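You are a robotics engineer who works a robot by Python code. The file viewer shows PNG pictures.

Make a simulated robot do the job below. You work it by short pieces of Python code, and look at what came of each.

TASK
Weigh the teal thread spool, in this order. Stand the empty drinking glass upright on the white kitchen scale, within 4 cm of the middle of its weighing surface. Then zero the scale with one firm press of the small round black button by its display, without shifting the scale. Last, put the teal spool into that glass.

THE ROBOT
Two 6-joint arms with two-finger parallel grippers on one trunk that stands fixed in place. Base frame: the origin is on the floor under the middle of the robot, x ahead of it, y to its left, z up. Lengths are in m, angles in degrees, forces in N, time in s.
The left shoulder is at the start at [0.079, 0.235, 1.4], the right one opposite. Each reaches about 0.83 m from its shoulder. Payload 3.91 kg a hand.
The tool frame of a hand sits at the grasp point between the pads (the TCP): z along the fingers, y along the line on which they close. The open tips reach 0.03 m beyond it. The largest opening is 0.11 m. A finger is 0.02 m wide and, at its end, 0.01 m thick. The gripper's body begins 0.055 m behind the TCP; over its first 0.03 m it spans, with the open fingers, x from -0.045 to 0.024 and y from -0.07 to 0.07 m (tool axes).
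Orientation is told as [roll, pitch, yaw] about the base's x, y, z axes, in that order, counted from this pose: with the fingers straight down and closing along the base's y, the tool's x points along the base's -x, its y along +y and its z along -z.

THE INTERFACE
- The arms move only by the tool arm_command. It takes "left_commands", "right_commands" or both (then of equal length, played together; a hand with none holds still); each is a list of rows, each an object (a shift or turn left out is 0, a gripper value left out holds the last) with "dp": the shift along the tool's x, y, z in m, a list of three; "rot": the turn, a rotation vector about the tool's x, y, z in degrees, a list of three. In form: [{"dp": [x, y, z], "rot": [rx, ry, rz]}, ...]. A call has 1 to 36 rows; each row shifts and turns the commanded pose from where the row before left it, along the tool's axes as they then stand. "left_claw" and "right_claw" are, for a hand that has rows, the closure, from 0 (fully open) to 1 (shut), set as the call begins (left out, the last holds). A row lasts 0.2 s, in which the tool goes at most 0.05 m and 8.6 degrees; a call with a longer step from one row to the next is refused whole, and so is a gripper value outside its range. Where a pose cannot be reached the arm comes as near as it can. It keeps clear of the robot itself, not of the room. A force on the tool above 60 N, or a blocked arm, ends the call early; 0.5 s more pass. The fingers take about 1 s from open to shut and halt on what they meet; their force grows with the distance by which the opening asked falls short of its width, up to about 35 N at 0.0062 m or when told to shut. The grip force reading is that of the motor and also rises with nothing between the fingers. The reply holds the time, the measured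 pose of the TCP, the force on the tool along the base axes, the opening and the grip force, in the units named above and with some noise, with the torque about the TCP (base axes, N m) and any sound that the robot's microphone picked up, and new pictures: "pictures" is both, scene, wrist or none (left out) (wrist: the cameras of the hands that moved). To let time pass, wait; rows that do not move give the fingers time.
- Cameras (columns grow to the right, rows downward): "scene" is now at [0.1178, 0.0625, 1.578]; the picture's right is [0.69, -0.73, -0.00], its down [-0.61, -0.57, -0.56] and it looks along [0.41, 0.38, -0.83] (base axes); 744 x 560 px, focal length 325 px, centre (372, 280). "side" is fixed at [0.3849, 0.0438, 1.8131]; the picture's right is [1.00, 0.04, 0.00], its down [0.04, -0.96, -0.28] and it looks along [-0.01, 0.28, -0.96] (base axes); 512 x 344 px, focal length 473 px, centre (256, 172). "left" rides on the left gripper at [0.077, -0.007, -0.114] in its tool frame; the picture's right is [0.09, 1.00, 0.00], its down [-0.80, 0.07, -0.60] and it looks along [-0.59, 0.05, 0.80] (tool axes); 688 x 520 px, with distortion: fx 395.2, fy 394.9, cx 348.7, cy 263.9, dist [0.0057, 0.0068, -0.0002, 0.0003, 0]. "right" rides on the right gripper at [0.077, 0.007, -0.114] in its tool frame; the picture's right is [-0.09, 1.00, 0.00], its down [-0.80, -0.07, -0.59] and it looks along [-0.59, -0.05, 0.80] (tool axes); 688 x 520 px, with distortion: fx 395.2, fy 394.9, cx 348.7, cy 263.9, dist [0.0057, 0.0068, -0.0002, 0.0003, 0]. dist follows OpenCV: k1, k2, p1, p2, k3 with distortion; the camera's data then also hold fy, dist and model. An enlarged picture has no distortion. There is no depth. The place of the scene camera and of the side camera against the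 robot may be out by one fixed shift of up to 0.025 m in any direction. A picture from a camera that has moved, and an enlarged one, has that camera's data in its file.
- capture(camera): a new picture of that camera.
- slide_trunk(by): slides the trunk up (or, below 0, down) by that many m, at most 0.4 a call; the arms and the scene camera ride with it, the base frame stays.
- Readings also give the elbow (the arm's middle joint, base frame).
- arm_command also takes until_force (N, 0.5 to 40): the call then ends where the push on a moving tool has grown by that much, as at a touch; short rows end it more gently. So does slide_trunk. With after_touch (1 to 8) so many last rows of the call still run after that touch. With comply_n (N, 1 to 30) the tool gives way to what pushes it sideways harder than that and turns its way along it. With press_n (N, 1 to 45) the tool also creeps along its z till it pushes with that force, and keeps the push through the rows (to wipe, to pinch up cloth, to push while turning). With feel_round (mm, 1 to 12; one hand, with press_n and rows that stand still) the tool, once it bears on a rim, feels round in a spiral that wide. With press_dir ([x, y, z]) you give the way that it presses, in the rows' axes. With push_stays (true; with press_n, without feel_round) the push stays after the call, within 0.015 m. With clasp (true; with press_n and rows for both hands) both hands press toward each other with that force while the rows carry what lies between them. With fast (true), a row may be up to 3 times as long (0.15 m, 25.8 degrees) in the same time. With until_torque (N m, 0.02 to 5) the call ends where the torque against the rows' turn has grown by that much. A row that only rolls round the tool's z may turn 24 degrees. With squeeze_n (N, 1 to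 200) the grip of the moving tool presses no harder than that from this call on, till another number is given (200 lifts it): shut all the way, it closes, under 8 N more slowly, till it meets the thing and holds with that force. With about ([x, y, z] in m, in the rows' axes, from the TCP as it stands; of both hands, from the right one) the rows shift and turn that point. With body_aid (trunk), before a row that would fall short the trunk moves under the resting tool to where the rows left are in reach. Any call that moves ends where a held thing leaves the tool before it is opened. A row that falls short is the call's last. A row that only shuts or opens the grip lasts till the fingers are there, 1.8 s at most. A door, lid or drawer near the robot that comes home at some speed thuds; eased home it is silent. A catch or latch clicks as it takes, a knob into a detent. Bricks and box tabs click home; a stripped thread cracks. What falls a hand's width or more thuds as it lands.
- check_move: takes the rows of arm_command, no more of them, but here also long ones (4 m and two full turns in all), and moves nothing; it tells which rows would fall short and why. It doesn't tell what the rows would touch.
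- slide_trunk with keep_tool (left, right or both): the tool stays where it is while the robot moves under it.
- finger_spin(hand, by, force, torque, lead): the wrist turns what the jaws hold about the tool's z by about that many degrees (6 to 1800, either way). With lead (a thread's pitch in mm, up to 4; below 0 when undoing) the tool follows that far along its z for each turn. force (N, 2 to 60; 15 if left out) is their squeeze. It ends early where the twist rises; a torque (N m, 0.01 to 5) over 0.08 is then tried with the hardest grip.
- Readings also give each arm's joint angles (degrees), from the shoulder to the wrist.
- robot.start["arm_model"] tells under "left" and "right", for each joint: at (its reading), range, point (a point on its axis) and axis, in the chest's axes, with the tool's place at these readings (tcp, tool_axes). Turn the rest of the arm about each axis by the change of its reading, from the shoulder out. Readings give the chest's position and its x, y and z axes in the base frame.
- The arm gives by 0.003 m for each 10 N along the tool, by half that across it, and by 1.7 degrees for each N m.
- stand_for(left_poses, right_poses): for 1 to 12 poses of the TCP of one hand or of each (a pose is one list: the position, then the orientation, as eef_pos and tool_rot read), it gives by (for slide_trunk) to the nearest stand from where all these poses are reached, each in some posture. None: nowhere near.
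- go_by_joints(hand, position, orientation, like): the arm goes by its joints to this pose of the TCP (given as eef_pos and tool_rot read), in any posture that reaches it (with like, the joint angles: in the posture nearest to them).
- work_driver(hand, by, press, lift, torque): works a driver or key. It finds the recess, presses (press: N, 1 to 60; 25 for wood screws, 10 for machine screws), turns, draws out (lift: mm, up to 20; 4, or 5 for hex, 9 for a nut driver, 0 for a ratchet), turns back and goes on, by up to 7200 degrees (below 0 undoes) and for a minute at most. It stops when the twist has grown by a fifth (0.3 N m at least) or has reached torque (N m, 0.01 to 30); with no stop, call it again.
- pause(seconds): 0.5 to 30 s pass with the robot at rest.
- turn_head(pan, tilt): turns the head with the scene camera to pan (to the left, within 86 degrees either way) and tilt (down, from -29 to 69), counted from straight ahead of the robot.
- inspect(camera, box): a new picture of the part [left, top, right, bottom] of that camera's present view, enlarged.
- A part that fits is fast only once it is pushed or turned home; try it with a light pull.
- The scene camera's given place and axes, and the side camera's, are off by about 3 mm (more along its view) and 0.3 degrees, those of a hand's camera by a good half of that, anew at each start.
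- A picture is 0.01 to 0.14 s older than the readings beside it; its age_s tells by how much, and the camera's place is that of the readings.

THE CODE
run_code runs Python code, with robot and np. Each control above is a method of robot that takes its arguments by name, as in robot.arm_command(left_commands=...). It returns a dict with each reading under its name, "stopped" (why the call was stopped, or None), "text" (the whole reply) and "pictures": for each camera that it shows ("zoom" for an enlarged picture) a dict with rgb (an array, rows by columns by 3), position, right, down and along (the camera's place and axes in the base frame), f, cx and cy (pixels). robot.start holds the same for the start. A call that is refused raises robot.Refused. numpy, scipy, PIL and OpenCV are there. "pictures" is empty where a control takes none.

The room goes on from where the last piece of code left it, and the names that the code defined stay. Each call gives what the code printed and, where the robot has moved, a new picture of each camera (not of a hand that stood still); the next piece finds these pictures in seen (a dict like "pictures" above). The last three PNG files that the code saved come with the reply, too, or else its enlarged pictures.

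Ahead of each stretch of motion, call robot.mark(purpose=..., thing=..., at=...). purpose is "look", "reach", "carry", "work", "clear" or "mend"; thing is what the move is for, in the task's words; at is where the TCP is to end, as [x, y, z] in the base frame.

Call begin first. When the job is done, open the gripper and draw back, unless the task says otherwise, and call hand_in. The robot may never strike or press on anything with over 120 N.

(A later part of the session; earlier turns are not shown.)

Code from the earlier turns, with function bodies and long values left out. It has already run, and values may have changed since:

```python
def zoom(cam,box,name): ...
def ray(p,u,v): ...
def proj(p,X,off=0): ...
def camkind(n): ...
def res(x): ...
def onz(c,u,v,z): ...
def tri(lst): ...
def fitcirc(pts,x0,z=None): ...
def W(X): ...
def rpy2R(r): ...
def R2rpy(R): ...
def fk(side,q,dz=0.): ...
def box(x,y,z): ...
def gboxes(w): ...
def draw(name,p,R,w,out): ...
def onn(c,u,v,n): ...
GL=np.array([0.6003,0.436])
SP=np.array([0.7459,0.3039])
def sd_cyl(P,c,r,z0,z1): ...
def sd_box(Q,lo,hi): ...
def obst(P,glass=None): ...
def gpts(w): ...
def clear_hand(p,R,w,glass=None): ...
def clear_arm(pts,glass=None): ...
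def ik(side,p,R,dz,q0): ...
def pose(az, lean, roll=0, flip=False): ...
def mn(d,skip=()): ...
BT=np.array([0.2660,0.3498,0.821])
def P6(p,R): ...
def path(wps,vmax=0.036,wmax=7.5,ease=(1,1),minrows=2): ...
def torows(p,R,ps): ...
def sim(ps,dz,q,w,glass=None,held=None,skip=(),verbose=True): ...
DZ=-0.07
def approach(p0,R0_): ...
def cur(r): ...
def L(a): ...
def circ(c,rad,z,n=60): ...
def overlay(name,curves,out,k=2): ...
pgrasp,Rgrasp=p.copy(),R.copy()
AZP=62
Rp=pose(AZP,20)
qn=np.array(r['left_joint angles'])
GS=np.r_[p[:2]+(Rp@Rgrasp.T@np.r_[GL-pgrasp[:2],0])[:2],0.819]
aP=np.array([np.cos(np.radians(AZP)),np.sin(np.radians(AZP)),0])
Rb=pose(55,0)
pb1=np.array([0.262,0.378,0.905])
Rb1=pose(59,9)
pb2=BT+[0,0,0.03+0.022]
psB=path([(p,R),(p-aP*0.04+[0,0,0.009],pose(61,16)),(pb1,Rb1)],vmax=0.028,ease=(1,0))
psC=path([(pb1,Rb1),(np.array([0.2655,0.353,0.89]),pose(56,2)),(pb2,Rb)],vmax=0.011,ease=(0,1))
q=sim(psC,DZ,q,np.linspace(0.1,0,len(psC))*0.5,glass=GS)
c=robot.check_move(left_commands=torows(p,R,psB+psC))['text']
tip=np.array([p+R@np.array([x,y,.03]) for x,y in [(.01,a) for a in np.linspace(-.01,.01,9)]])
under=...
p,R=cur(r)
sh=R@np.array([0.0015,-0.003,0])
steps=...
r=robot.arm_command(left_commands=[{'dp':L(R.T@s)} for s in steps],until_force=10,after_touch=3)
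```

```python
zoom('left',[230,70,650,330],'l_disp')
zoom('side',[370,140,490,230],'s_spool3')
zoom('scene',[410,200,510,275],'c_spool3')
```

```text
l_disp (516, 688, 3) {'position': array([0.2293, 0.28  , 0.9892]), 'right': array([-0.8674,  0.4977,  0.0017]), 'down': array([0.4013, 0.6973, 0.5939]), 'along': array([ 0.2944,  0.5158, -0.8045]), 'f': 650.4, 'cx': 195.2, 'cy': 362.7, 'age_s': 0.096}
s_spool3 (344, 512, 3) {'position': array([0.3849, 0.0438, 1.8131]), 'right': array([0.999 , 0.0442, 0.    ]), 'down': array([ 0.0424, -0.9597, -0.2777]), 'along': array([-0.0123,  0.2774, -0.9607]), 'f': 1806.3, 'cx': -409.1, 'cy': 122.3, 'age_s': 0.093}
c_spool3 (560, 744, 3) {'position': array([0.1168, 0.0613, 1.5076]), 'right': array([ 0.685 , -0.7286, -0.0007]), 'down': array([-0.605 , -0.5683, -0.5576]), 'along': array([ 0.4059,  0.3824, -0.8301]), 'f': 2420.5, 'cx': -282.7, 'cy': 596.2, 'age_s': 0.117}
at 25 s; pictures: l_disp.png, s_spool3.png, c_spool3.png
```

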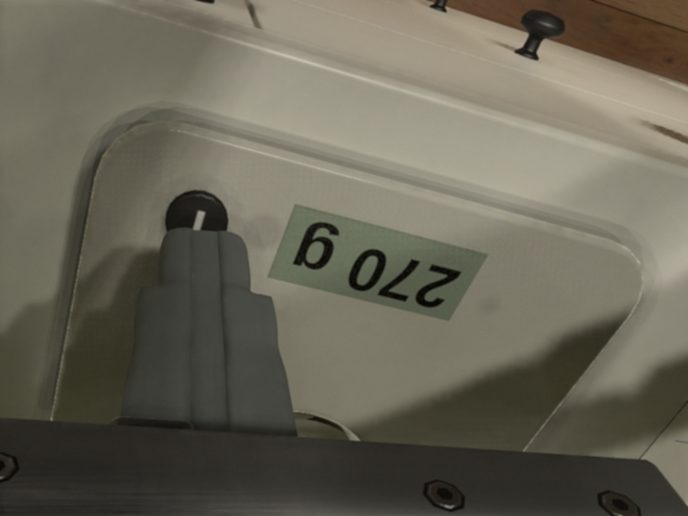

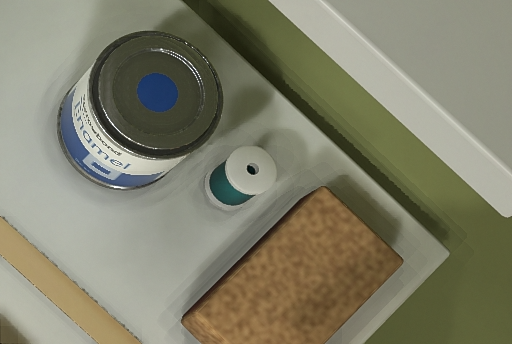

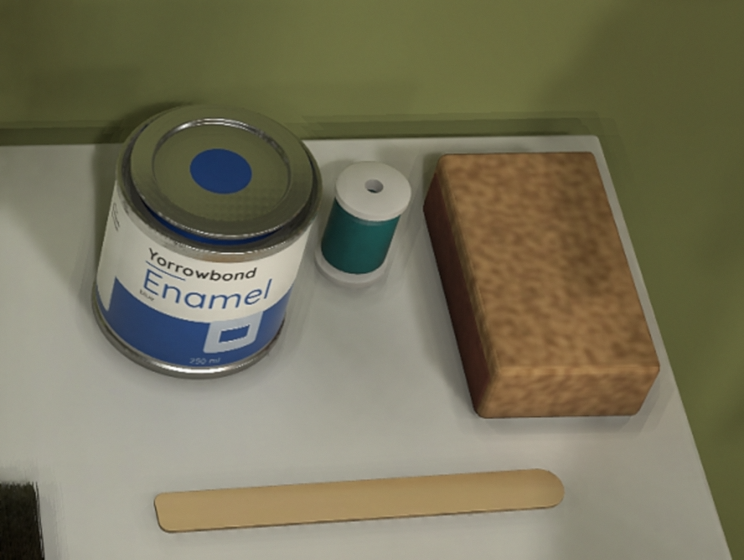

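```python
r=robot.pause(seconds=2.0)
print(r['text'])
zoom('left',[230,70,650,330],'l_disp')
```

```text
clock: 26.9
left_eef_pos: [0.2676, 0.3467, 0.8745]
left_tool_rot: [0.2, 0.0, 55.2]
left_contact_force: [0.2, -0.2, 0.0]
left_mean force: [0.08, 0.14, -0.24]
left_moment: [0.04, 0.0, -0.01]
left_opening: 0.0
left_finger_force: 27.2
left_joint angles: [-19.4, 25.7, 0.0, 123.2, 25.4, -101.2, 64.5]
left_elbow: [-0.0181, 0.3834, 1.0277]
right_eef_pos: [0.5973, 0.0483, 1.0705]
right_tool_rot: [-0.1, 0.1, 0.0]
right_contact_force: [0.1, 0.8, -0.4]
right_mean force: [0.04, 0.0, -0.09]
right_moment: [0.01, 0.01, -0.01]
right_opening: 0.1098
right_finger_force: 0.0
right_joint angles: [58.5, -19.8, 0.0, 59.0, -5.1, -114.9, 26.6]
right_elbow: [0.3526, -0.0779, 1.1567]
trunk travel left (down, up): [-0.825, 0.115]
chest position: [0.0038, 0.002, 1.3296]
chest axes: [[1.0, 0.0, -0.0031], [0.0, 1.0, -0.0019], [0.0031, 0.0019, 1.0]]
head pan, tilt: [43.2, 55.9]
l_disp (516, 688, 3) {'position': array([0.2294, 0.28  , 0.989 ]), 'right': array([-0.8674,  0.4976,  0.0019]), 'down': array([0.4015, 0.6978, 0.5932]), 'along': array([ 0.2938,  0.5153, -0.805 ]), 'f': 650.4, 'cx': 195.2, 'cy': 362.7, 'age_s': 0.095}
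at 27 s; pictures: scene, side, l_disp.png
```

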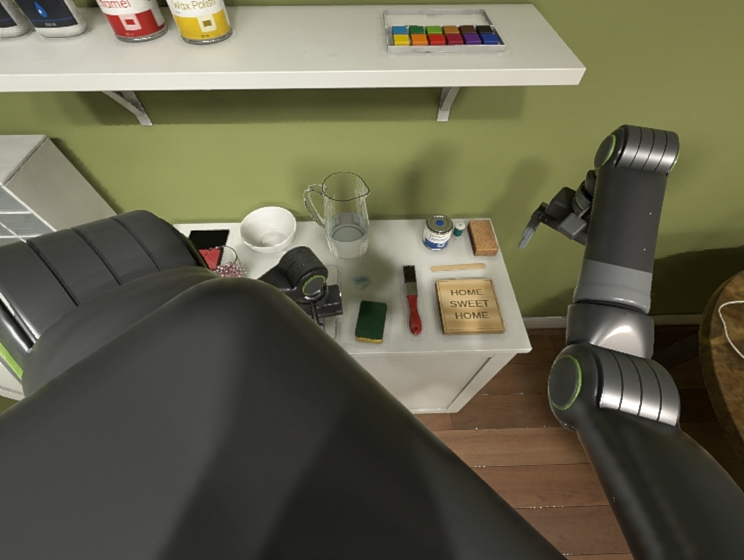

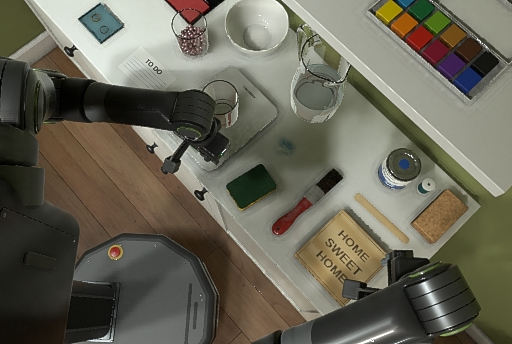

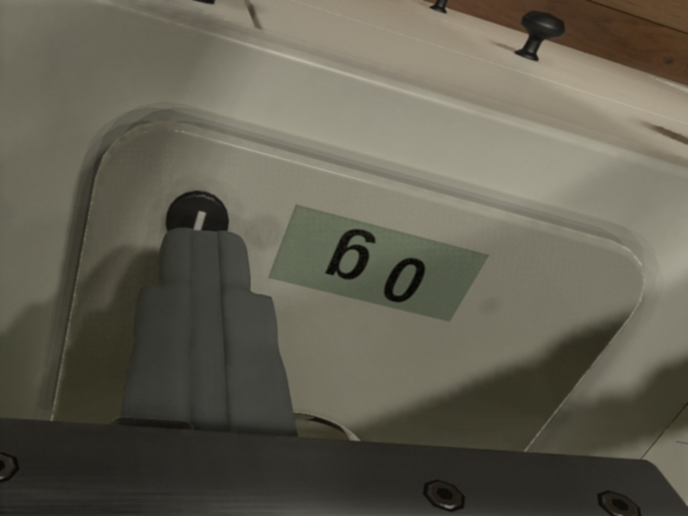

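```python
p,R=cur(r); qn=np.array(r['left_joint angles'])
DZ2=-0.17
Rs=pose(-32,16,3); ps_=np.r_[SP,0.835]-Rs[:,2]*0.018
preS=ps_-Rs[:,2]*0.042
print(ps_,preS,R2rpy(Rs))
def tospool(p,R): return path([(p,R),(np.array([0.33,0.335,0.915]),pose(40,12)),(np.array([0.50,0.30,0.935]),pose(5,22)),(np.array([0.66,0.285,0.932]),pose(-25,22,3)),(np.array([0.718,0.305,0.912]),pose(-32,17,3)),(preS,Rs)])
psA=tospool(p,R)
q=sim([(p,R)]+psA,DZ2,qn,0.044,glass=GS)
q=sim(path([(preS,Rs),(ps_,Rs)],vmax=0.012),DZ2,q,0.044,glass=GS)
```

```text
[0.7412 0.3057 0.8523] [0.7302 0.31   0.8926] [  3. -16. -32.]
0 [0.268 0.347 0.874] q[ -15.   40.  138.   43. -113.   83.] e0.000 hand('scale', 0.0254) arm('glass', 0.106)
1 [0.275 0.345 0.882] q[ -13.   39.  139.   41. -115.   81.] e0.003 hand('scale', 0.0323) arm('glass', 0.107)
2 [0.291 0.342 0.895] q[ -11.   40.  141.   40. -115.   78.] e0.027 hand('sponge', 0.0416) arm('glass', 0.1081)
3 [0.315 0.338 0.91 ] q[  -8.   39.  141.   37. -115.   72.] e0.049 hand('glass', 0.0434) arm('table', 0.1027)
4 [0.344 0.332 0.918] q[  -4.   36.  140.   33. -115.   62.] e0.058 hand('sponge', 0.0517) arm('scale', 0.0861)
5 [0.375 0.325 0.924] q[   0.   32.  137.   28. -115.   52.] e0.057 hand('sponge', 0.0575) arm('scale', 0.0632)
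6 [0.408 0.318 0.929] q[   5.   27.  134.   23. -115.   41.] e0.053 hand('sponge', 0.0623) arm('scale', 0.0497)
7 [0.442 0.31  0.932] q[  10.   23.  129.   19. -115.   31.] e0.035 hand('sponge', 0.0679) arm('scale', 0.0432)
8 [0.476 0.304 0.935] q[  15.   21.  124.   18. -115.   23.] e0.006 hand('sponge', 0.0828) arm('glass', 0.0406)
9 [0.51  0.299 0.935] q[  19.   20.  117.   20. -112.   16.] e0.000 hand('box', 0.0815) arm('glass', 0.0318)
10 [0.545 0.294 0.935] q[  23.   20.  110.   21. -109.    9.] e0.000 hand('box', 0.0688) arm('glass', 0.026)
11 [0.58  0.29  0.934] q[  28.   20.  102.   22. -106.    1.] e0.000 hand('tin', 0.0577) arm('glass', 0.0284)
12 [0.614 0.287 0.934] q[  32.   19.   93.   23. -102.   -7.] e0.000 hand('tin', 0.0379) arm('glass', 0.0381)
13 [0.649 0.285 0.932] q[ 37.  19.  84.  24. -98. -14.] e0.000 hand('tin', 0.029) arm('glass', 0.0544)
14 [0.683 0.29  0.928] q[ 43.  20.  72.  25. -94. -22.] e0.000 hand('tin', 0.0247) arm('bracket', 0.0418)
15 [0.711 0.302 0.917] q[ 49.  20.  57.  25. -90. -29.] e0.000 hand('tin', 0.0134) arm('bracket', 0.0232)
16 [0.726 0.308 0.902] q[ 52.  20.  48.  24. -85. -32.] e0.000 hand('tin', 0.0145) arm('bracket', 0.0212)
17 [0.73  0.31  0.893] q[ 53.  19.  43.  24. -82. -33.] e0.000 hand('tin', 0.0132) arm('bracket', 0.0243)
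0 [0.731 0.31  0.889] q[ 54.  19.  42.  24. -82. -34.] e0.000 hand('tin', 0.0122) arm('bracket', 0.0267)
1 [0.733 0.309 0.881] q[ 54.  19.  40.  24. -80. -34.] e0.000 hand('tin', 0.0123) arm('bracket', 0.0314)
2 [0.736 0.308 0.871] q[ 55.  18.  36.  23. -77. -35.] e0.000 hand('tin', 0.0122) arm('bracket', 0.0377)
3 [0.739 0.307 0.862] q[ 56.  18.  32.  23. -74. -36.] e0.000 hand('tin', 0.0122) arm('bracket', 0.0435)
4 [0.74  0.306 0.855] q[ 57.  18.  29.  23. -72. -37.] e0.000 hand('tin', 0.0122) arm('wall', 0.0447)
5 [0.741 0.306 0.852] q[ 57.  18.  28.  23. -71. -37.] e0.000 hand('cork', 0.0118) arm('wall', 0.0443)
at 27 s; pictures: none, as the robot has not moved
```

```python
DZ2=-0.16; dd=DZ2-DZ
midH=np.array([0.635,0.28,1.015]); Rm=pose(-24,24,3)
psA=path([(p,R),(np.array([0.325,0.335,0.925]),pose(42,11)),(np.array([0.48,0.305,0.985]),pose(8,25)),(midH,Rm)])
q=sim(psA,DZ,qn,0.044,glass=GS)
midL=midH+[0,0,dd]
def topre(p,R): return path([(p,R),(np.array([0.69,0.288,0.922]),pose(-30,20,3)),(np.array([0.721,0.305,0.908]),pose(-32,17,3)),(preS,Rs)],vmax=0.024)
q=sim([(midL,Rm)]+topre(midL,Rm)+[(ps_,Rs)],DZ2,q,0.044,glass=GS)
print(robot.check_move(left_commands=torows(p,R,psA))['text'])
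```

```text
0 [0.276 0.345 0.884] q[ -18.   24.  125.   23. -103.   62.] e0.000 hand('scale', 0.0344) arm('glass', 0.13)
1 [0.294 0.341 0.901] q[ -16.   22.  127.   18. -106.   58.] e0.000 hand('sponge', 0.0445) arm('glass', 0.1474)
2 [0.319 0.336 0.921] q[ -12.   20.  129.   13. -109.   51.] e0.000 hand('glass', 0.0456) arm('glass', 0.154)
3 [0.347 0.331 0.937] q[  -8.   18.  129.   10. -110.   43.] e0.000 hand('glass', 0.0606) arm('glass', 0.1525)
4 [0.376 0.325 0.95 ] q[  -5.   16.  129.    7. -109.   36.] e0.000 hand('glass', 0.0819) arm('glass', 0.148)
5 [0.405 0.319 0.962] q[  -1.   16.  127.    7. -107.   30.] e0.000 hand('sponge', 0.0954) arm('glass', 0.1405)
6 [0.437 0.313 0.973] q[   3.   16.  125.    8. -105.   24.] e0.000 hand('sponge', 0.1067) arm('glass', 0.1294)
7 [0.47  0.307 0.982] q[   7.   17.  121.   11. -103.   19.] e0.000 hand('jug', 0.1018) arm('shelf', 0.1145)
8 [0.503 0.301 0.991] q[  12.   18.  116.   15. -102.   13.] e0.000 hand('jug', 0.1023) arm('shelf', 0.0935)
9 [0.537 0.295 0.999] q[  17.   18.  110.   18. -101.    7.] e0.000 hand('jug', 0.1017) arm('shelf', 0.0751)
10 [0.571 0.29  1.005] q[ 23.  19. 103.  21. -99.  -0.] e0.000 hand('bracket', 0.1008) arm('shelf', 0.061)
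11 [0.603 0.285 1.011] q[ 28.  19.  96.  23. -97.  -7.] e0.000 hand('bracket', 0.0808) arm('bracket', 0.0396)
12 [0.624 0.282 1.014] q[ 31.  18.  90.  24. -96. -12.] e0.000 hand('bracket', 0.0674) arm('bracket', 0.0253)
13 [0.635 0.28  1.015] q[ 33.  18.  88.  24. -95. -14.] e0.000 hand('bracket', 0.0609) arm('bracket', 0.0183)
0 [0.635 0.28  0.925] q[ 33.  18.  88.  24. -95. -14.] e0.000 hand('tin', 0.0228) arm('glass', 0.049)
1 [0.644 0.28  0.925] q[ 34.  18.  85.  24. -95. -16.] e0.000 hand('tin', 0.022) arm('glass', 0.0538)
2 [0.661 0.282 0.924] q[ 37.  18.  79.  25. -94. -19.] e0.000 hand('tin', 0.0209) arm('bracket', 0.0629)
3 [0.683 0.286 0.923] q[ 42.  19.  70.  25. -92. -23.] e0.000 hand('tin', 0.0193) arm('bracket', 0.0464)
4 [0.703 0.294 0.919] q[ 46.  19.  61.  25. -89. -28.] e0.000 hand('tin', 0.015) arm('bracket', 0.0315)
5 [0.719 0.304 0.909] q[ 50.  19.  51.  24. -86. -31.] e0.000 hand('tin', 0.0113) arm('bracket', 0.0222)
6 [0.727 0.308 0.899] q[ 52.  19.  45.  24. -82. -33.] e0.000 hand('tin', 0.0143) arm('bracket', 0.0224)
7 [0.73  0.31  0.893] q[ 53.  19.  42.  24. -81. -34.] e0.000 hand('tin', 0.0132) arm('bracket', 0.0243)
8 [0.741 0.306 0.852] q[ 58.  17.  24.  24. -69. -38.] e0.000 hand('cork', 0.0118) arm('wall', 0.0443)
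every row is in reach
at 27 s; pictures: scene, side
```

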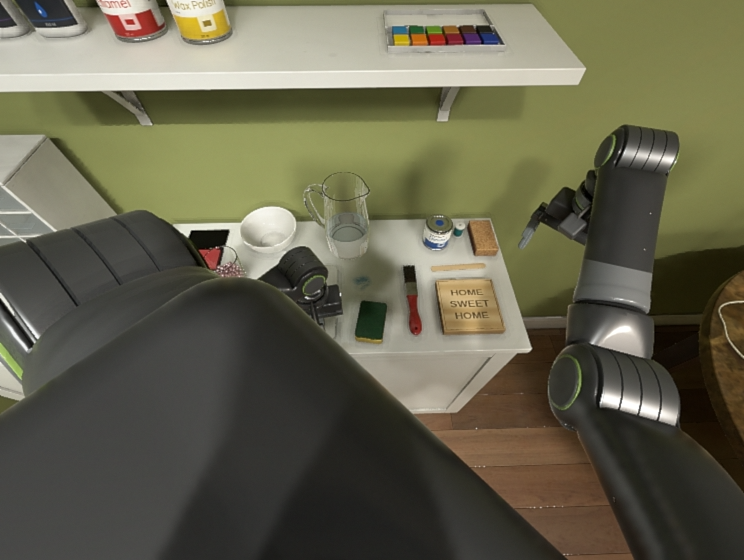

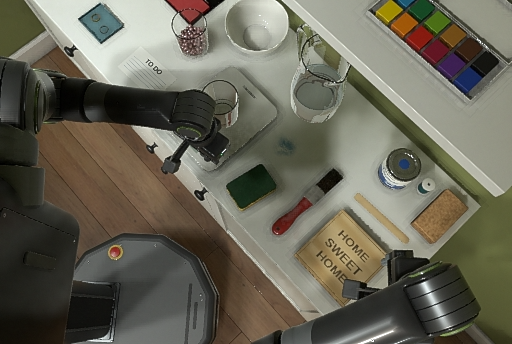

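```python
midH=np.array([0.615,0.272,1.015])
psA=path([(p,R),(np.array([0.325,0.335,0.925]),pose(42,11)),(np.array([0.47,0.303,0.985]),pose(8,25)),(midH,Rm)])
def topre(p,R): return path([(p,R),(np.array([0.69,0.276,0.926]),pose(-30,20,3)),(np.array([0.725,0.302,0.912]),pose(-32,17,3)),(preS,Rs)],vmax=0.024)
midL=midH+[0,0,dd]
q=sim([(midL,Rm)]+topre(midL,Rm),DZ2,q,0.044,glass=GS)
robot.mark(purpose='reach',thing='teal thread spool',at=L(ps_))
r=robot.arm_command(left_commands=torows(p,R,psA),left_claw=0.6)
print(r['stopped'],r['left_eef_pos'],r['left_opening'],r['left_contact_force'])
if r['stopped'] is None:
    r=robot.slide_trunk(by=dd)
    print(r['stopped'],r['left_eef_pos'],r['right_eef_pos'],r['left_contact_force'],r['right_contact_force'])
    p,R=cur(r)
    rows=torows(p,R,topre(p,R))
    c=robot.check_move(left_commands=torows(p,R,topre(p,R)+[(ps_,Rs)]))['text'];print(c)
    if r['stopped'] is None and 'every row is in reach' in c:
        r=robot.arm_command(left_commands=rows)
        print(r['text'],preS)
```

```text
0 [0.615 0.272 0.925] q[ 30.  17.  93.  23. -98. -13.] e0.000 hand('tin', 0.0341) arm('glass', 0.0463)
1 [0.624 0.272 0.925] q[ 32.  17.  90.  23. -97. -14.] e0.000 hand('tin', 0.0292) arm('glass', 0.0495)
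2 [0.643 0.272 0.926] q[ 35.  17.  85.  24. -96. -17.] e0.000 hand('tin', 0.0234) arm('glass', 0.0585)
3 [0.666 0.274 0.926] q[ 39.  17.  77.  24. -94. -20.] e0.000 hand('tin', 0.023) arm('bracket', 0.0608)
4 [0.69  0.276 0.926] q[ 44.  17.  68.  24. -92. -24.] e0.000 hand('tin', 0.023) arm('bracket', 0.0441)
5 [0.711 0.287 0.922] q[ 48.  18.  59.  24. -89. -28.] e0.000 hand('tin', 0.0205) arm('bracket', 0.0283)
6 [0.725 0.302 0.912] q[ 52.  19.  49.  24. -85. -32.] e0.000 hand('tin', 0.0177) arm('bracket', 0.0184)
7 [0.729 0.308 0.9  ] q[ 53.  19.  44.  24. -82. -33.] e0.000 hand('tin', 0.0161) arm('bracket', 0.0211)
8 [0.73  0.31  0.893] q[ 53.  19.  42.  24. -81. -34.] e0.000 hand('tin', 0.0132) arm('bracket', 0.0243)
None [0.6167, 0.2708, 1.0137] 0.0441 [0.0, -1.2, 0.5]
None [0.6156, 0.2716, 0.9263] [0.5981, 0.0477, 0.9804] [-0.3, -0.3, 0.2] [-0.5, -0.3, 0.3]
every row is in reach
clock: 34.3
left_eef_pos: [0.7304, 0.3101, 0.8899]
left_tool_rot: [2.9, -16.3, -32.1]
left_contact_force: [-0.1, 0.5, 0.5]
left_moment: [0.01, 0.01, -0.02]
left_opening: 0.0441
left_finger_force: 0.0
left_joint angles: [53.1, 19.2, 0.0, 41.8, 24.0, -80.4, -34.2]
left_elbow: [0.3854, 0.3065, 1.0695]
right_eef_pos: [0.5981, 0.0478, 0.9794]
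right_tool_rot: [-0.1, 0.1, 0.0]
right_contact_force: [-0.1, -0.1, -0.4]
right_moment: [0.01, 0.02, -0.01]
right_opening: 0.1098
right_finger_force: 0.1
right_joint angles: [58.2, -20.0, 0.0, 59.7, -5.5, -115.2, 26.5]
right_elbow: [0.3506, -0.0727, 1.0669]
left joints allow a turn about the tool's z of: [130.0, -200.0]
trunk travel left (down, up): [-0.735, 0.205]
chest position: [0.0059, 0.0014, 1.2402]
chest axes: [[1.0, 0.0, -0.0054], [0.0, 1.0, -0.0016], [0.0054, 0.0016, 1.0]]
head pan, tilt: [43.2, 55.9] [0.7302 0.31   0.8926]
at 34 s; pictures: scene, right, left, side
```

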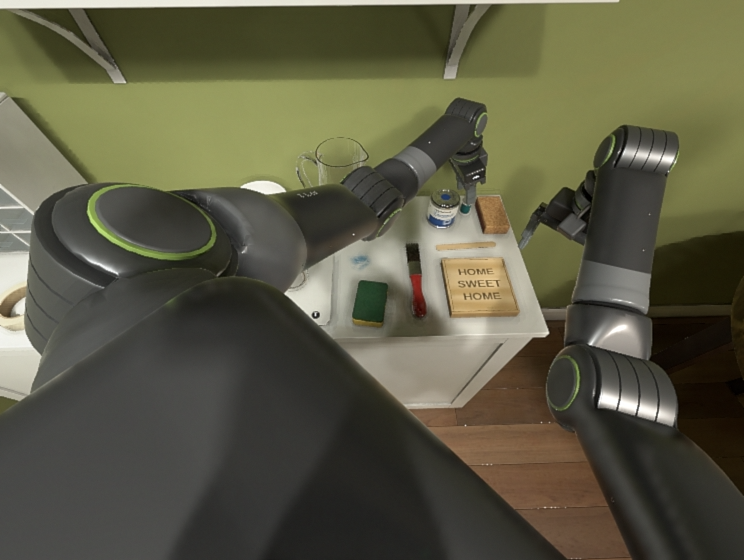

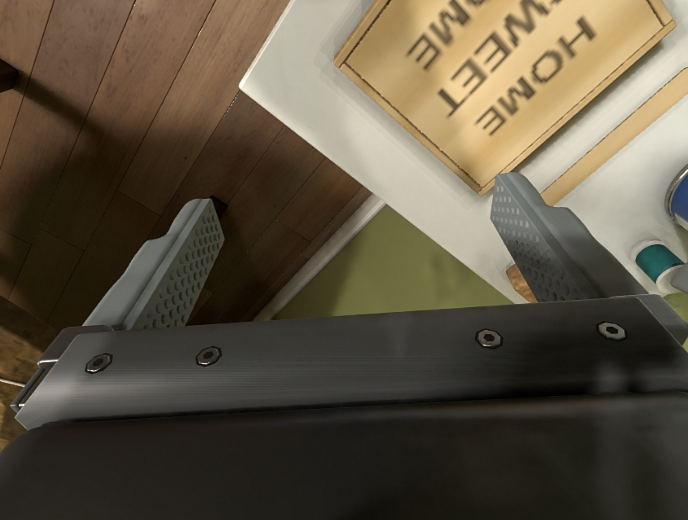

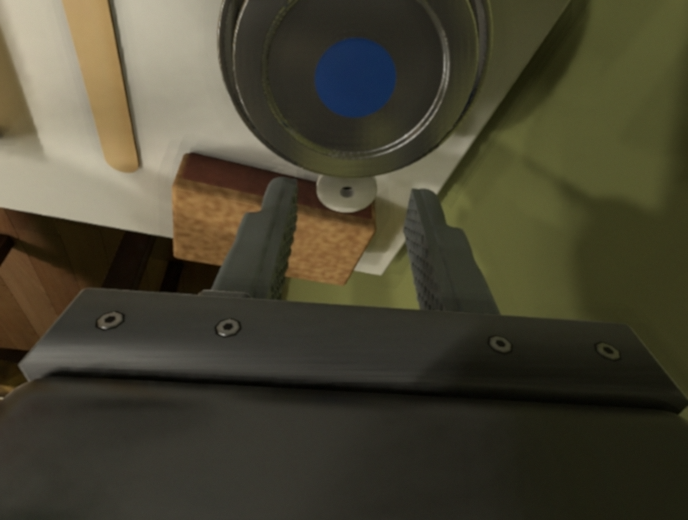

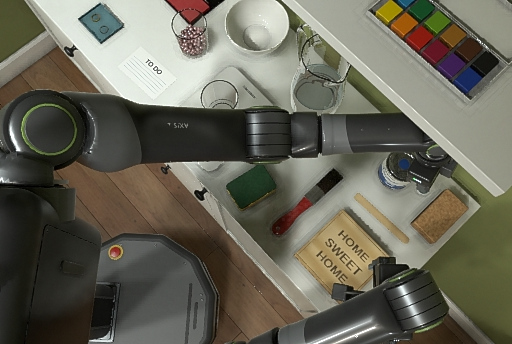

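```python
p,R=cur(r)
zoom('left',[250,120,450,270],'l_s')
tip=np.array([p+R@np.array([x,y,.03]) for x in np.linspace(-.01,.01,6) for y in (-.022,.022)])
overlay('l_s',[circ(SP,.0146,.840),circ(SP,.003,.840,12),tip,circ((0.685,0.3362),.0375,.871,120)],'o1.png')
zoom('scene',[420,140,520,240],'c_s')
tip2=np.array([p+R@np.array([x,y,.03]) for x in np.linspace(-.01,.01,6) for y in (-.022,-.032)])
overlay('c_s',[circ(SP,.0146,.840),circ(SP,.0146,.80),tip2],'o2.png')
```

```text
l_s (516, 688, 3) {'position': array([0.6346, 0.3538, 0.9778]), 'right': array([0.4456, 0.895 , 0.0229]), 'down': array([ 0.5322, -0.2853,  0.7971]), 'along': array([ 0.7199, -0.3429, -0.6035]), 'f': 1360.2, 'cx': 339.6, 'cy': 494.9, 'age_s': 0.091}
c_s (560, 744, 3) {'position': array([0.1197, 0.0607, 1.4182]), 'right': array([ 0.685 , -0.7286, -0.0025]), 'down': array([-0.6063, -0.5681, -0.5564]), 'along': array([ 0.404 ,  0.3826, -0.8309]), 'f': 1821.9, 'cx': -176.8, 'cy': 784.0, 'age_s': 0.113}
at 34 s; pictures: o1.png, c_s.png, o2.png
```

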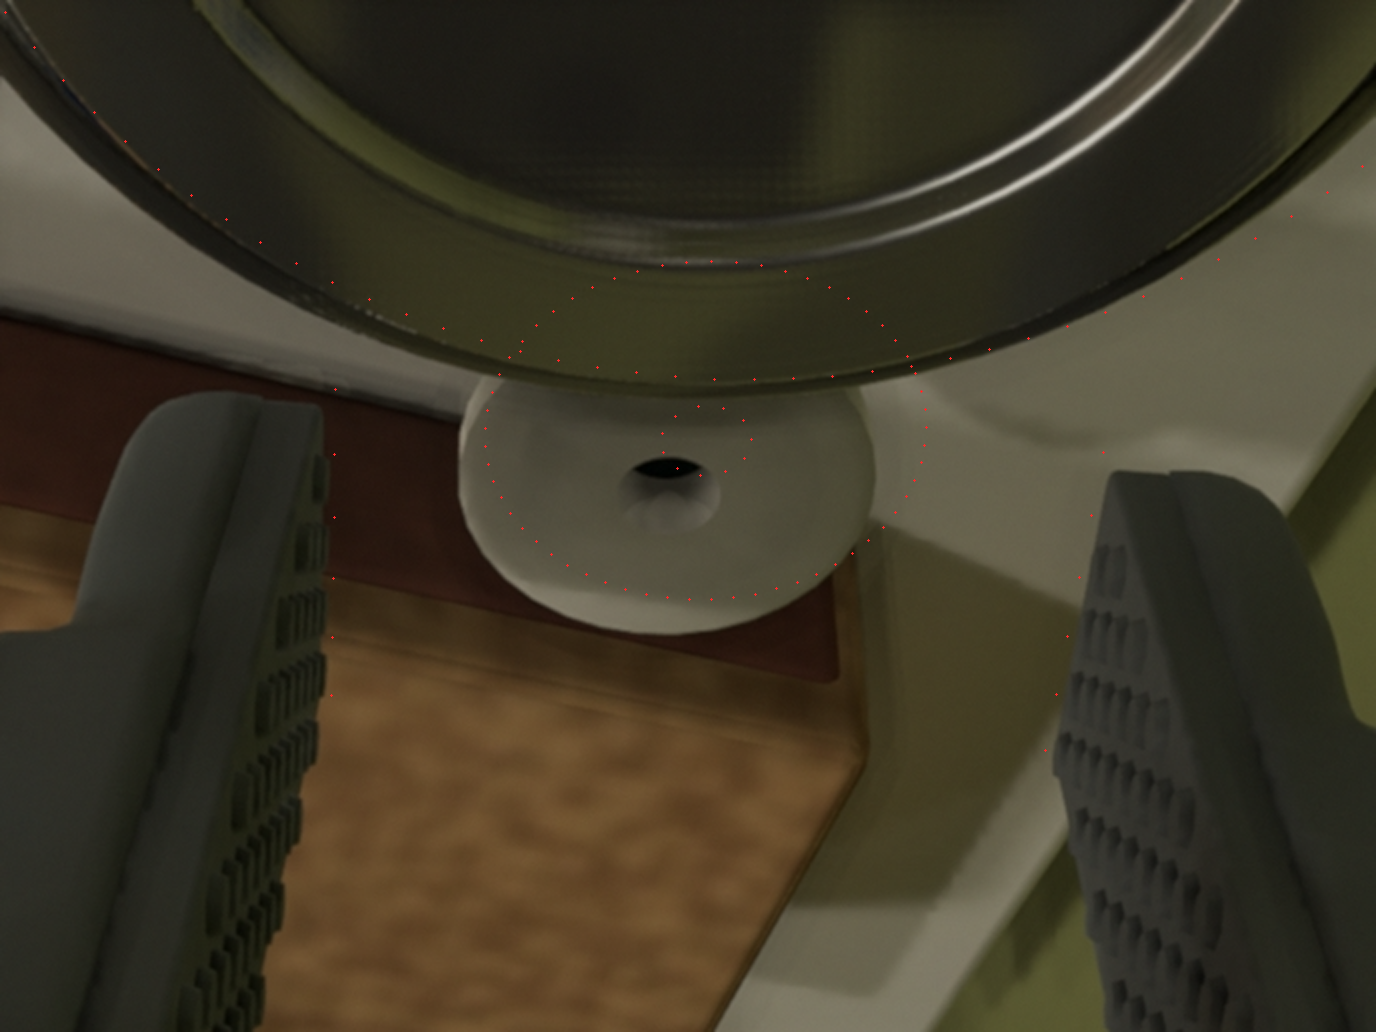

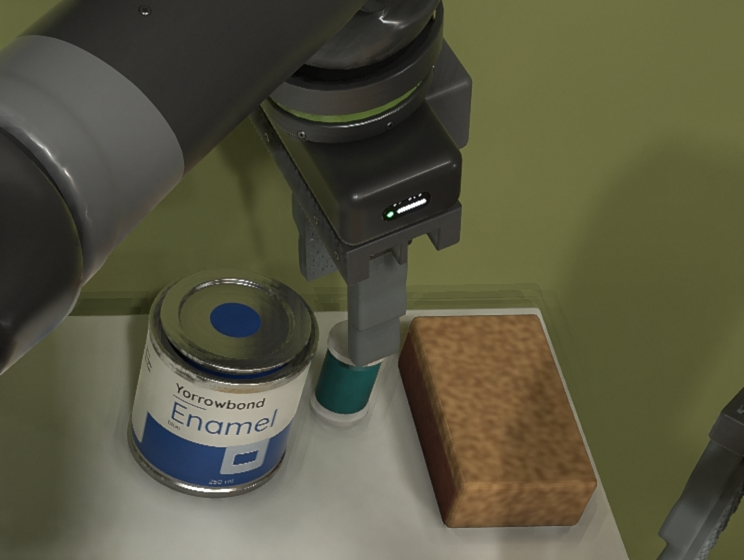

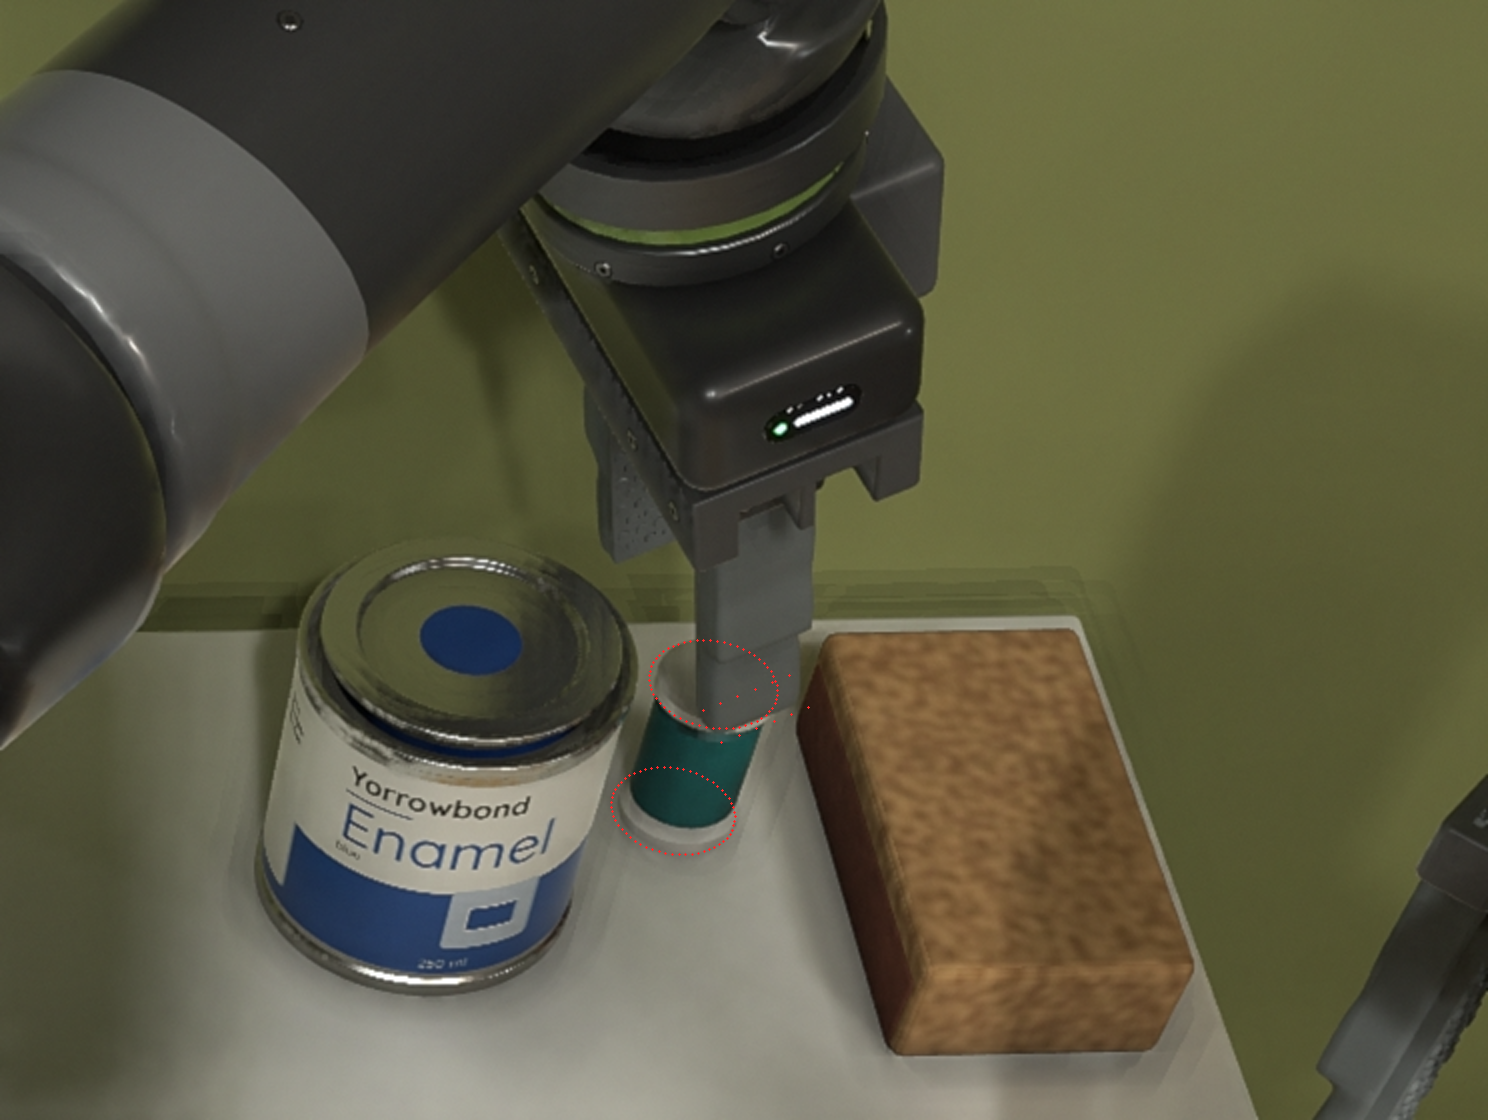

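```python
d=Rs@np.array([-0.0025,-0.0026,0]); d[2]=0
psg=ps_+d
ps=path([(p,R),(p+d*0.8+(ps_-p)*0.35,Rs),(psg,Rs)],vmax=0.011)
r=robot.arm_command(left_commands=torows(p,R,ps))
print(r['stopped'],r['left_eef_pos'],psg,r['left_contact_force'])
if r['stopped'] is None and np.linalg.norm(r['left_contact_force'])<3:
    r=robot.arm_command(left_commands=[{}],left_claw=1.0,squeeze_n=12)
print(r['text'])
zoom('scene',[420,140,520,240],'c_s2')
zoom('right',[590,200,688,320],'r_s2')
```

```text
None [0.7436, 0.3008, 0.8521] [0.7419 0.3022 0.8523] [-0.1, -0.5, -0.6]
clock: 38.1
left_eef_pos: [0.743, 0.3015, 0.852]
left_tool_rot: [3.0, -15.6, -32.2]
left_contact_force: [0.4, 0.5, 1.4]
left_mean force: [0.1, -0.1, 0.17]
left_moment: [0.02, -0.02, -0.01]
left_opening: 0.027
left_finger_force: 10.2
left_joint angles: [59.3, 17.2, 0.0, 22.2, 23.2, -67.9, -38.4]
left_elbow: [0.4072, 0.2894, 1.0969]
right_eef_pos: [0.598, 0.0478, 0.9794]
right_tool_rot: [-0.1, 0.1, 0.0]
right_contact_force: [0.6, 0.5, 0.1]
right_mean force: [0.02, -0.09, -0.19]
right_moment: [0.01, 0.0, -0.02]
right_opening: 0.1098
right_finger_force: 0.1
right_joint angles: [58.2, -20.1, 0.0, 59.7, -5.5, -115.1, 26.5]
right_elbow: [0.3506, -0.0727, 1.0669]
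left joints allow a turn about the tool's z of: [130.0, -210.0]
trunk travel left (down, up): [-0.735, 0.205]
chest position: [0.0058, 0.0013, 1.2402]
chest axes: [[1.0, 0.0, -0.0053], [0.0, 1.0, -0.0015], [0.0053, 0.0015, 1.0]]
head pan, tilt: [43.2, 55.9]
c_s2 (560, 744, 3) {'position': array([0.1197, 0.0605, 1.4182]), 'right': array([ 0.685 , -0.7285, -0.0026]), 'down': array([-0.6063, -0.5681, -0.5565]), 'along': array([ 0.404 ,  0.3828, -0.8308]), 'f': 1821.9, 'cx': -176.8, 'cy': 784.0, 'age_s': 0.111}
r_s2 (516, 688, 3) {'position': array([0.5207, 0.0576, 1.0952]), 'right': array([ 0.088 ,  0.9961, -0.0021]), 'down': array([ 0.8038, -0.0698,  0.5908]), 'along': array([ 0.5883, -0.0538, -0.8068]), 'f': 1704.2, 'cx': -827.5, 'cy': 274.5, 'age_s': 0.098}
at 38 s; pictures: scene, left, side, c_s2.png, r_s2.png
```

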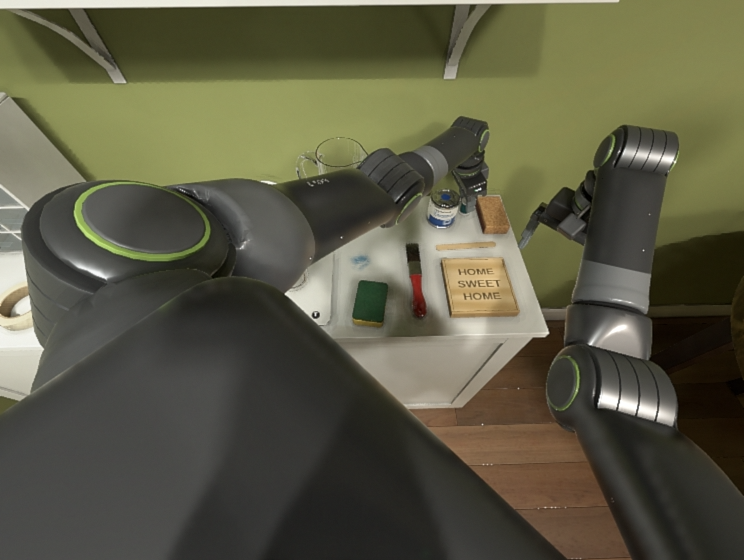

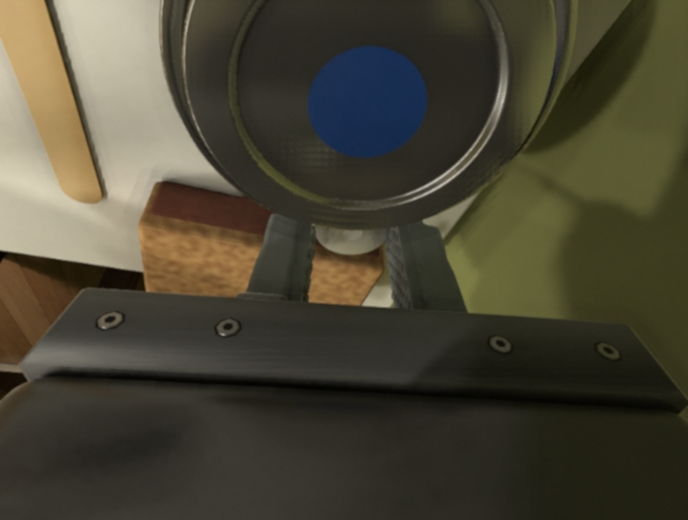

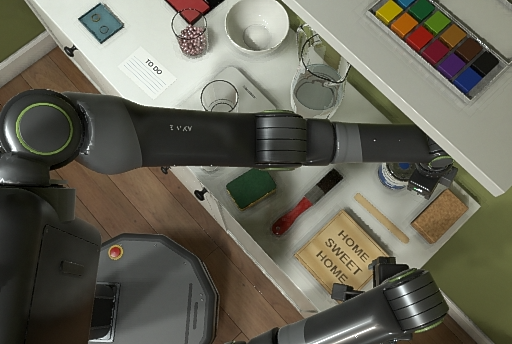

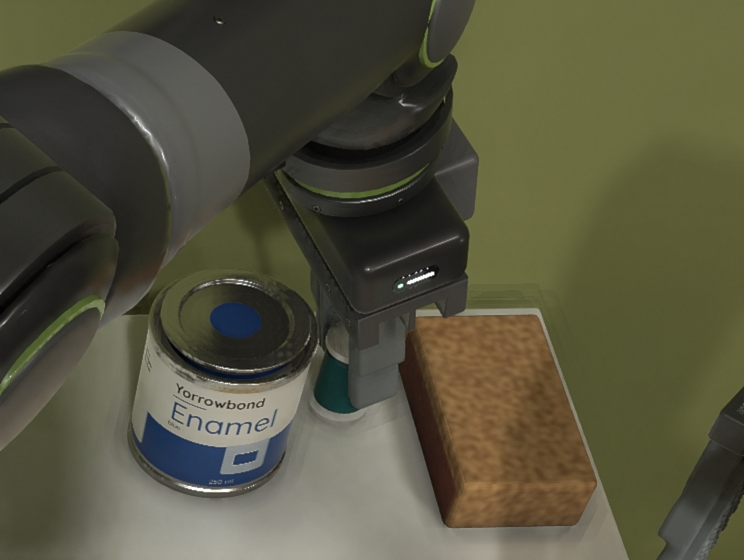

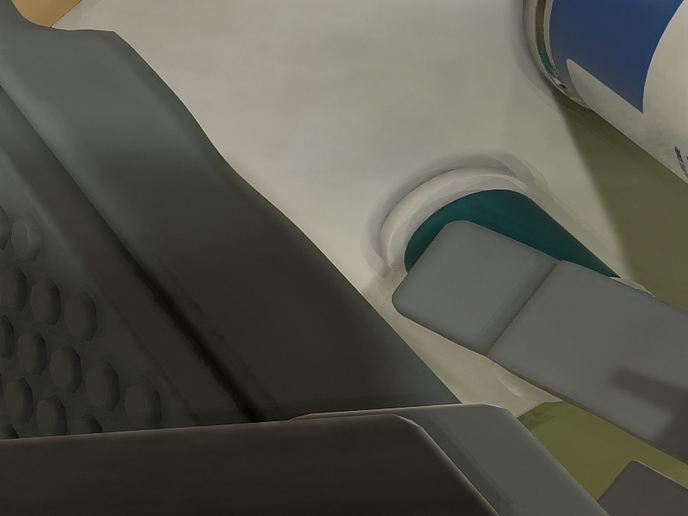

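```python
p,R=cur(r); qn=np.array(r['left_joint angles'])
pS,RS=p.copy(),R.copy()
SPr=SP+d[:2]
heldS=(np.vstack([circ(SPr,.0142,z,20) for z in (0.801,0.82,0.84)])-p)@R
print('spool bottom centre in tool',(np.r_[SPr,0.801]-p)@R,'top',(np.r_[SPr,0.84]-p)@R)
zoom('side',[185,65,265,135],'s_g3')
midL2=np.array([0.605,0.265,0.928]); Rm2=pose(-22,22,2)
psU=path([(p,R),(p+[-0.001,-0.001,0.035],R),(np.array([0.718,0.274,0.918]),pose(-31,17,3)),(np.array([0.665,0.25,0.928]),pose(-27,20,3)),(midL2,Rm2)],vmax=0.026)
q=sim(psU,DZ2,qn,0.028,glass=GS,held=heldS)
DZ3=-0.05
midH2=midL2+[0,0,DZ3-DZ2]
Rd=pose(5,6)
pd1=np.r_[GS[:2],0.985]
psV=path([(midH2,Rm2),(np.array([0.47,0.33,1.025]),pose(-10,20)),(np.array([0.35,0.42,1.005]),pose(1,10)),(pd1,Rd)])
q=sim([(midH2,Rm2)]+psV+[(pd1-[0,0,0.05],Rd),(pd1-[0,0,0.1],Rd)],DZ3,q,0.028,glass=GS,held=heldS)
```

```text
spool bottom centre in tool [ 0.0102 -0.0016  0.0501] top [-0.0003  0.0003  0.0126]
s_g3 (344, 512, 3) {'position': array([0.3849, 0.0438, 1.8131]), 'right': array([0.999 , 0.0442, 0.    ]), 'down': array([ 0.0424, -0.9597, -0.2777]), 'along': array([-0.0123,  0.2774, -0.9607]), 'f': 2322.3, 'cx': 408.3, 'cy': 525.8, 'age_s': 0.121}
0 [0.743 0.301 0.862] q[ 59.  17.  25.  23. -71. -37.] e0.000 hand('cork', 0.0117) arm('bracket', 0.0432) held('table', 0.0119)
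1 [0.742 0.301 0.882] q[ 57.  18.  32.  23. -75. -36.] e0.000 hand('wall', 0.02) arm('bracket', 0.0298) held('cork', 0.0154)
2 [0.735 0.292 0.904] q[ 55.  18.  42.  22. -82. -32.] e0.000 hand('tin', 0.0259) arm('bracket', 0.0231) held('tin', 0.0188)
3 [0.72  0.276 0.917] q[ 51.  17.  53.  22. -88. -28.] e0.000 hand('tin', 0.0266) arm('bracket', 0.0307) held('tin', 0.0219)
4 [0.7   0.262 0.924] q[ 46.  15.  64.  21. -92. -24.] e0.000 hand('tin', 0.029) arm('bracket', 0.0456) held('tin', 0.0272)
5 [0.676 0.252 0.927] q[ 42.  14.  74.  20. -95. -20.] e0.000 hand('tin', 0.0343) arm('bracket', 0.063) held('tin', 0.0354)
6 [0.651 0.251 0.928] q[ 37.  14.  82.  20. -98. -16.] e0.000 hand('tin', 0.038) arm('bracket', 0.079) held('tin', 0.0406)
7 [0.627 0.255 0.928] q[  34.   15.   89.   20. -100.  -13.] e0.000 hand('tin', 0.0441) arm('glass', 0.0663) held('tin', 0.0458)
8 [0.612 0.261 0.928] q[  31.   16.   93.   21. -101.  -12.] e0.000 hand('tin', 0.0483) arm('glass', 0.0562) held('box', 0.048)
9 [0.605 0.265 0.928] q[  30.   16.   95.   22. -101.  -11.] e0.000 hand('tin', 0.0497) arm('glass', 0.0511) held('box', 0.0465)
0 [0.605 0.265 1.038] q[  30.   16.   95.   22. -101.  -11.] e0.000 hand('bracket', 0.0647) arm('bracket', 0.0205) held('tin', 0.1259)
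1 [0.593 0.27  1.037] q[  28.   17.   97.   23. -102.   -9.] e0.000 hand('bracket', 0.0693) arm('shelf', 0.0238) held('tin', 0.1276)
2 [0.569 0.279 1.035] q[  25.   19.  102.   24. -104.   -6.] e0.000 hand('bracket', 0.0781) arm('shelf', 0.0269) held('tin', 0.1333)
3 [0.539 0.293 1.033] q[  21.   22.  108.   27. -105.   -2.] e0.000 hand('bracket', 0.0889) arm('shelf', 0.0326) held('spout', 0.1435)
4 [0.509 0.308 1.03 ] q[  16.   25.  113.   30. -105.    2.] e0.000 hand('bracket', 0.0988) arm('shelf', 0.0392) held('spout', 0.1284)
5 [0.479 0.324 1.026] q[  12.   29.  117.   33. -105.    7.] e0.000 hand('jug', 0.0965) arm('shelf', 0.0464) held('jug', 0.1142)
6 [0.451 0.342 1.023] q[   7.   34.  121.   36. -103.   12.] e0.000 hand('jug', 0.0882) arm('shelf', 0.0528) held('jug', 0.1023)
7 [0.424 0.362 1.019] q[   3.   39.  123.   40. -101.   16.] e0.000 hand('jug', 0.0791) arm('shelf', 0.0561) held('jug', 0.0938)
8 [0.398 0.383 1.015] q[ -2.  46. 124.  45. -98.  21.] e0.000 hand('jug', 0.0778) arm('shelf', 0.0577) held('jug', 0.091)
9 [0.372 0.404 1.01 ] q[ -6.  52. 125.  49. -94.  24.] e0.000 hand('glass', 0.078) arm('shelf', 0.0598) held('glass', 0.0627)
10 [0.346 0.423 1.004] q[-12.  58. 125.  53. -89.  28.] e0.000 hand('glass', 0.0619) arm('shelf', 0.0643) held('glass', 0.0425)
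11 [0.32  0.44  0.995] q[-18.  64. 125.  55. -82.  30.] e0.000 hand('glass', 0.0533) arm('shelf', 0.072) held('glass', 0.0314)
12 [0.304 0.45  0.989] q[-22.  67. 124.  57. -78.  31.] e0.000 hand('glass', 0.0466) arm('shelf', 0.0784) held('glass', 0.0243)
13 [0.295 0.456 0.985] q[-24.  68. 124.  57. -76.  31.] e0.000 hand('glass', 0.0431) arm('shelf', 0.0818) held('glass', 0.0207)
14 [0.295 0.456 0.935] q[-23.  55. 118.  49. -79.  22.] e0.000 hand('glass', -0.0069) arm('shelf', 0.1267) held('glass', -0.0293)
15 [0.295 0.456 0.885] q[-21.  46. 110.  42. -78.  15.] e0.000 hand('glass', -0.026) arm('glass', 0.1101) held('glass', -0.0279)
at 38 s; pictures: s_g3.png
```

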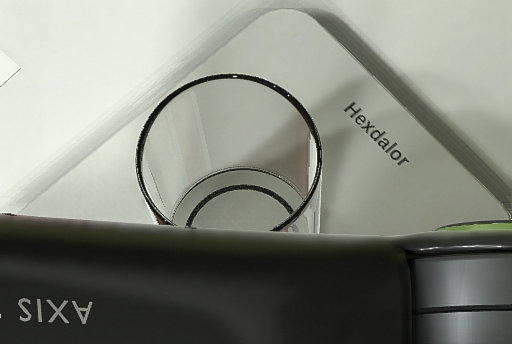

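```python
gf=fitcirc([('s_g3',u,v) for u,v in [(136,168),(235,73),(323,157),(160,103),(299,101),(152,210),(305,209)]],[0.295,0.456,0.911,0.04],0.911)
print('glass rim',gf, W(np.r_[gf[0][:2],0]))
G2=(gf[0][:2]+GS[:2])/2
DZ3=-0.07
Rd=pose(5,6)
pd1=np.r_[G2,0.983]
def toglass(p,R): return path([(p,R),(np.array([0.47,0.33,1.015]),pose(-10,20)),(np.array([0.35,0.42,1.003]),pose(1,10)),(pd1,Rd)])
midH2=midL2+[0,0,DZ3-DZ2]
sim(toglass(midH2,Rm2),DZ3,q,0.028,glass=GS,held=heldS)
rows=torows(p,R,psU)
c=robot.check_move(left_commands=rows)['text'];print(c)
if 'every row is in reach' in c:
    robot.mark(purpose='carry',thing='teal thread spool',at=L(np.r_[G2,0.885]))
    r=robot.arm_command(left_commands=rows)
    print(r['stopped'],r['left_eef_pos'],r['left_opening'],r['left_finger_force'],r['left_contact_force'])
    if r['stopped'] is None and r['left_opening']>0.022:
        r=robot.slide_trunk(by=DZ3-DZ2)
        p,R=cur(r); print(r['stopped'],p)
        rows=torows(p,R,toglass(p,R))
        c=robot.check_move(left_commands=rows)['text'];print(c)
        if 'every row is in reach' in c and r['stopped'] is None:
            r=robot.arm_command(left_commands=rows)
            print(r['text'],pd1)
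```

```text
glass rim (array([0.2914, 0.4551, 0.911 , 0.0402]), np.float64(0.0002293791394907957)) [-0.1227  0.5262  0.    ]
0 [0.593 0.27  1.018] q[  28.   17.   97.   23. -102.   -9.] e0.000 hand('bracket', 0.0829) arm('bracket', 0.0387) held('tin', 0.1108)
1 [0.569 0.279 1.018] q[  25.   19.  102.   24. -104.   -6.] e0.000 hand('bracket', 0.0906) arm('shelf', 0.0442) held('tin', 0.1189)
2 [0.538 0.293 1.017] q[  21.   22.  108.   27. -106.   -2.] e0.000 hand('bracket', 0.0998) arm('shelf', 0.0472) held('box', 0.1326)
3 [0.508 0.308 1.016] q[  17.   26.  114.   30. -106.    3.] e0.000 hand('jug', 0.0946) arm('shelf', 0.0513) held('spout', 0.1282)
4 [0.479 0.325 1.015] q[  12.   30.  118.   34. -106.    8.] e0.000 hand('jug', 0.0902) arm('shelf', 0.0559) held('jug', 0.1139)
5 [0.451 0.343 1.014] q[   8.   35.  122.   38. -104.   13.] e0.000 hand('jug', 0.0875) arm('shelf', 0.06) held('jug', 0.102)
6 [0.424 0.363 1.012] q[   4.   41.  124.   43. -102.   18.] e0.000 hand('jug', 0.0787) arm('shelf', 0.0615) held('jug', 0.0935)
7 [0.398 0.384 1.01 ] q[ -1.  48. 126.  48. -99.  23.] e0.000 hand('jug', 0.0776) arm('shelf', 0.0618) held('glass', 0.088)
8 [0.371 0.404 1.006] q[ -6.  55. 126.  52. -94.  27.] e0.000 hand('glass', 0.0743) arm('shelf', 0.0627) held('glass', 0.0591)
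9 [0.344 0.424 1.002] q[-12.  63. 127.  57. -88.  31.] e0.000 hand('glass', 0.0598) arm('shelf', 0.0661) held('glass', 0.0402)
10 [0.319 0.44  0.994] q[-19.  69. 127.  59. -80.  33.] e0.000 hand('glass', 0.0517) arm('shelf', 0.0739) held('glass', 0.0297)
11 [0.302 0.45  0.987] q[-24.  73. 126.  60. -75.  34.] e0.000 hand('glass', 0.0447) arm('shelf', 0.0807) held('glass', 0.0224)
12 [0.293 0.455 0.983] q[-26.  74. 126.  60. -73.  35.] e0.000 hand('glass', 0.0411) arm('shelf', 0.0843) held('glass', 0.0187)
every row is in reach
None [0.603, 0.2659, 0.9278] 0.027 10.1 [0.2, 0.0, -0.2]
None [0.6031 0.2649 1.0172]
every row is in reach
clock: 45.9
left_eef_pos: [0.2941, 0.456, 0.9834]
left_tool_rot: [-0.4, -6.0, 4.9]
left_contact_force: [0.2, -0.5, 0.6]
left_moment: [0.0, -0.02, -0.06]
left_opening: 0.027
left_finger_force: 9.7
left_joint angles: [-25.9, 74.6, 0.0, 125.5, 61.0, -72.1, 34.1]
left_elbow: [0.0136, 0.5686, 1.2468]
right_eef_pos: [0.599, 0.0485, 1.0707]
right_tool_rot: [-0.1, 0.1, 0.0]
right_contact_force: [-1.0, 0.9, 0.3]
right_moment: [-0.01, 0.05, 0.04]
right_opening: 0.1098
right_finger_force: 0.0
right_joint angles: [58.4, -19.7, 0.0, 59.2, -5.0, -114.9, 26.5]
right_elbow: [0.3506, -0.0765, 1.1564]
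left joints allow a turn about the tool's z of: [200.0, -130.0]
trunk travel left (down, up): [-0.825, 0.115]
chest position: [0.0067, 0.0036, 1.3293]
chest axes: [[1.0, -0.0001, -0.0032], [0.0001, 1.0, -0.0028], [0.0032, 0.0028, 1.0]]
head pan, tilt: [43.2, 55.9] [0.2933 0.4554 0.983 ]
at 46 s; pictures: scene, right, left, side
```

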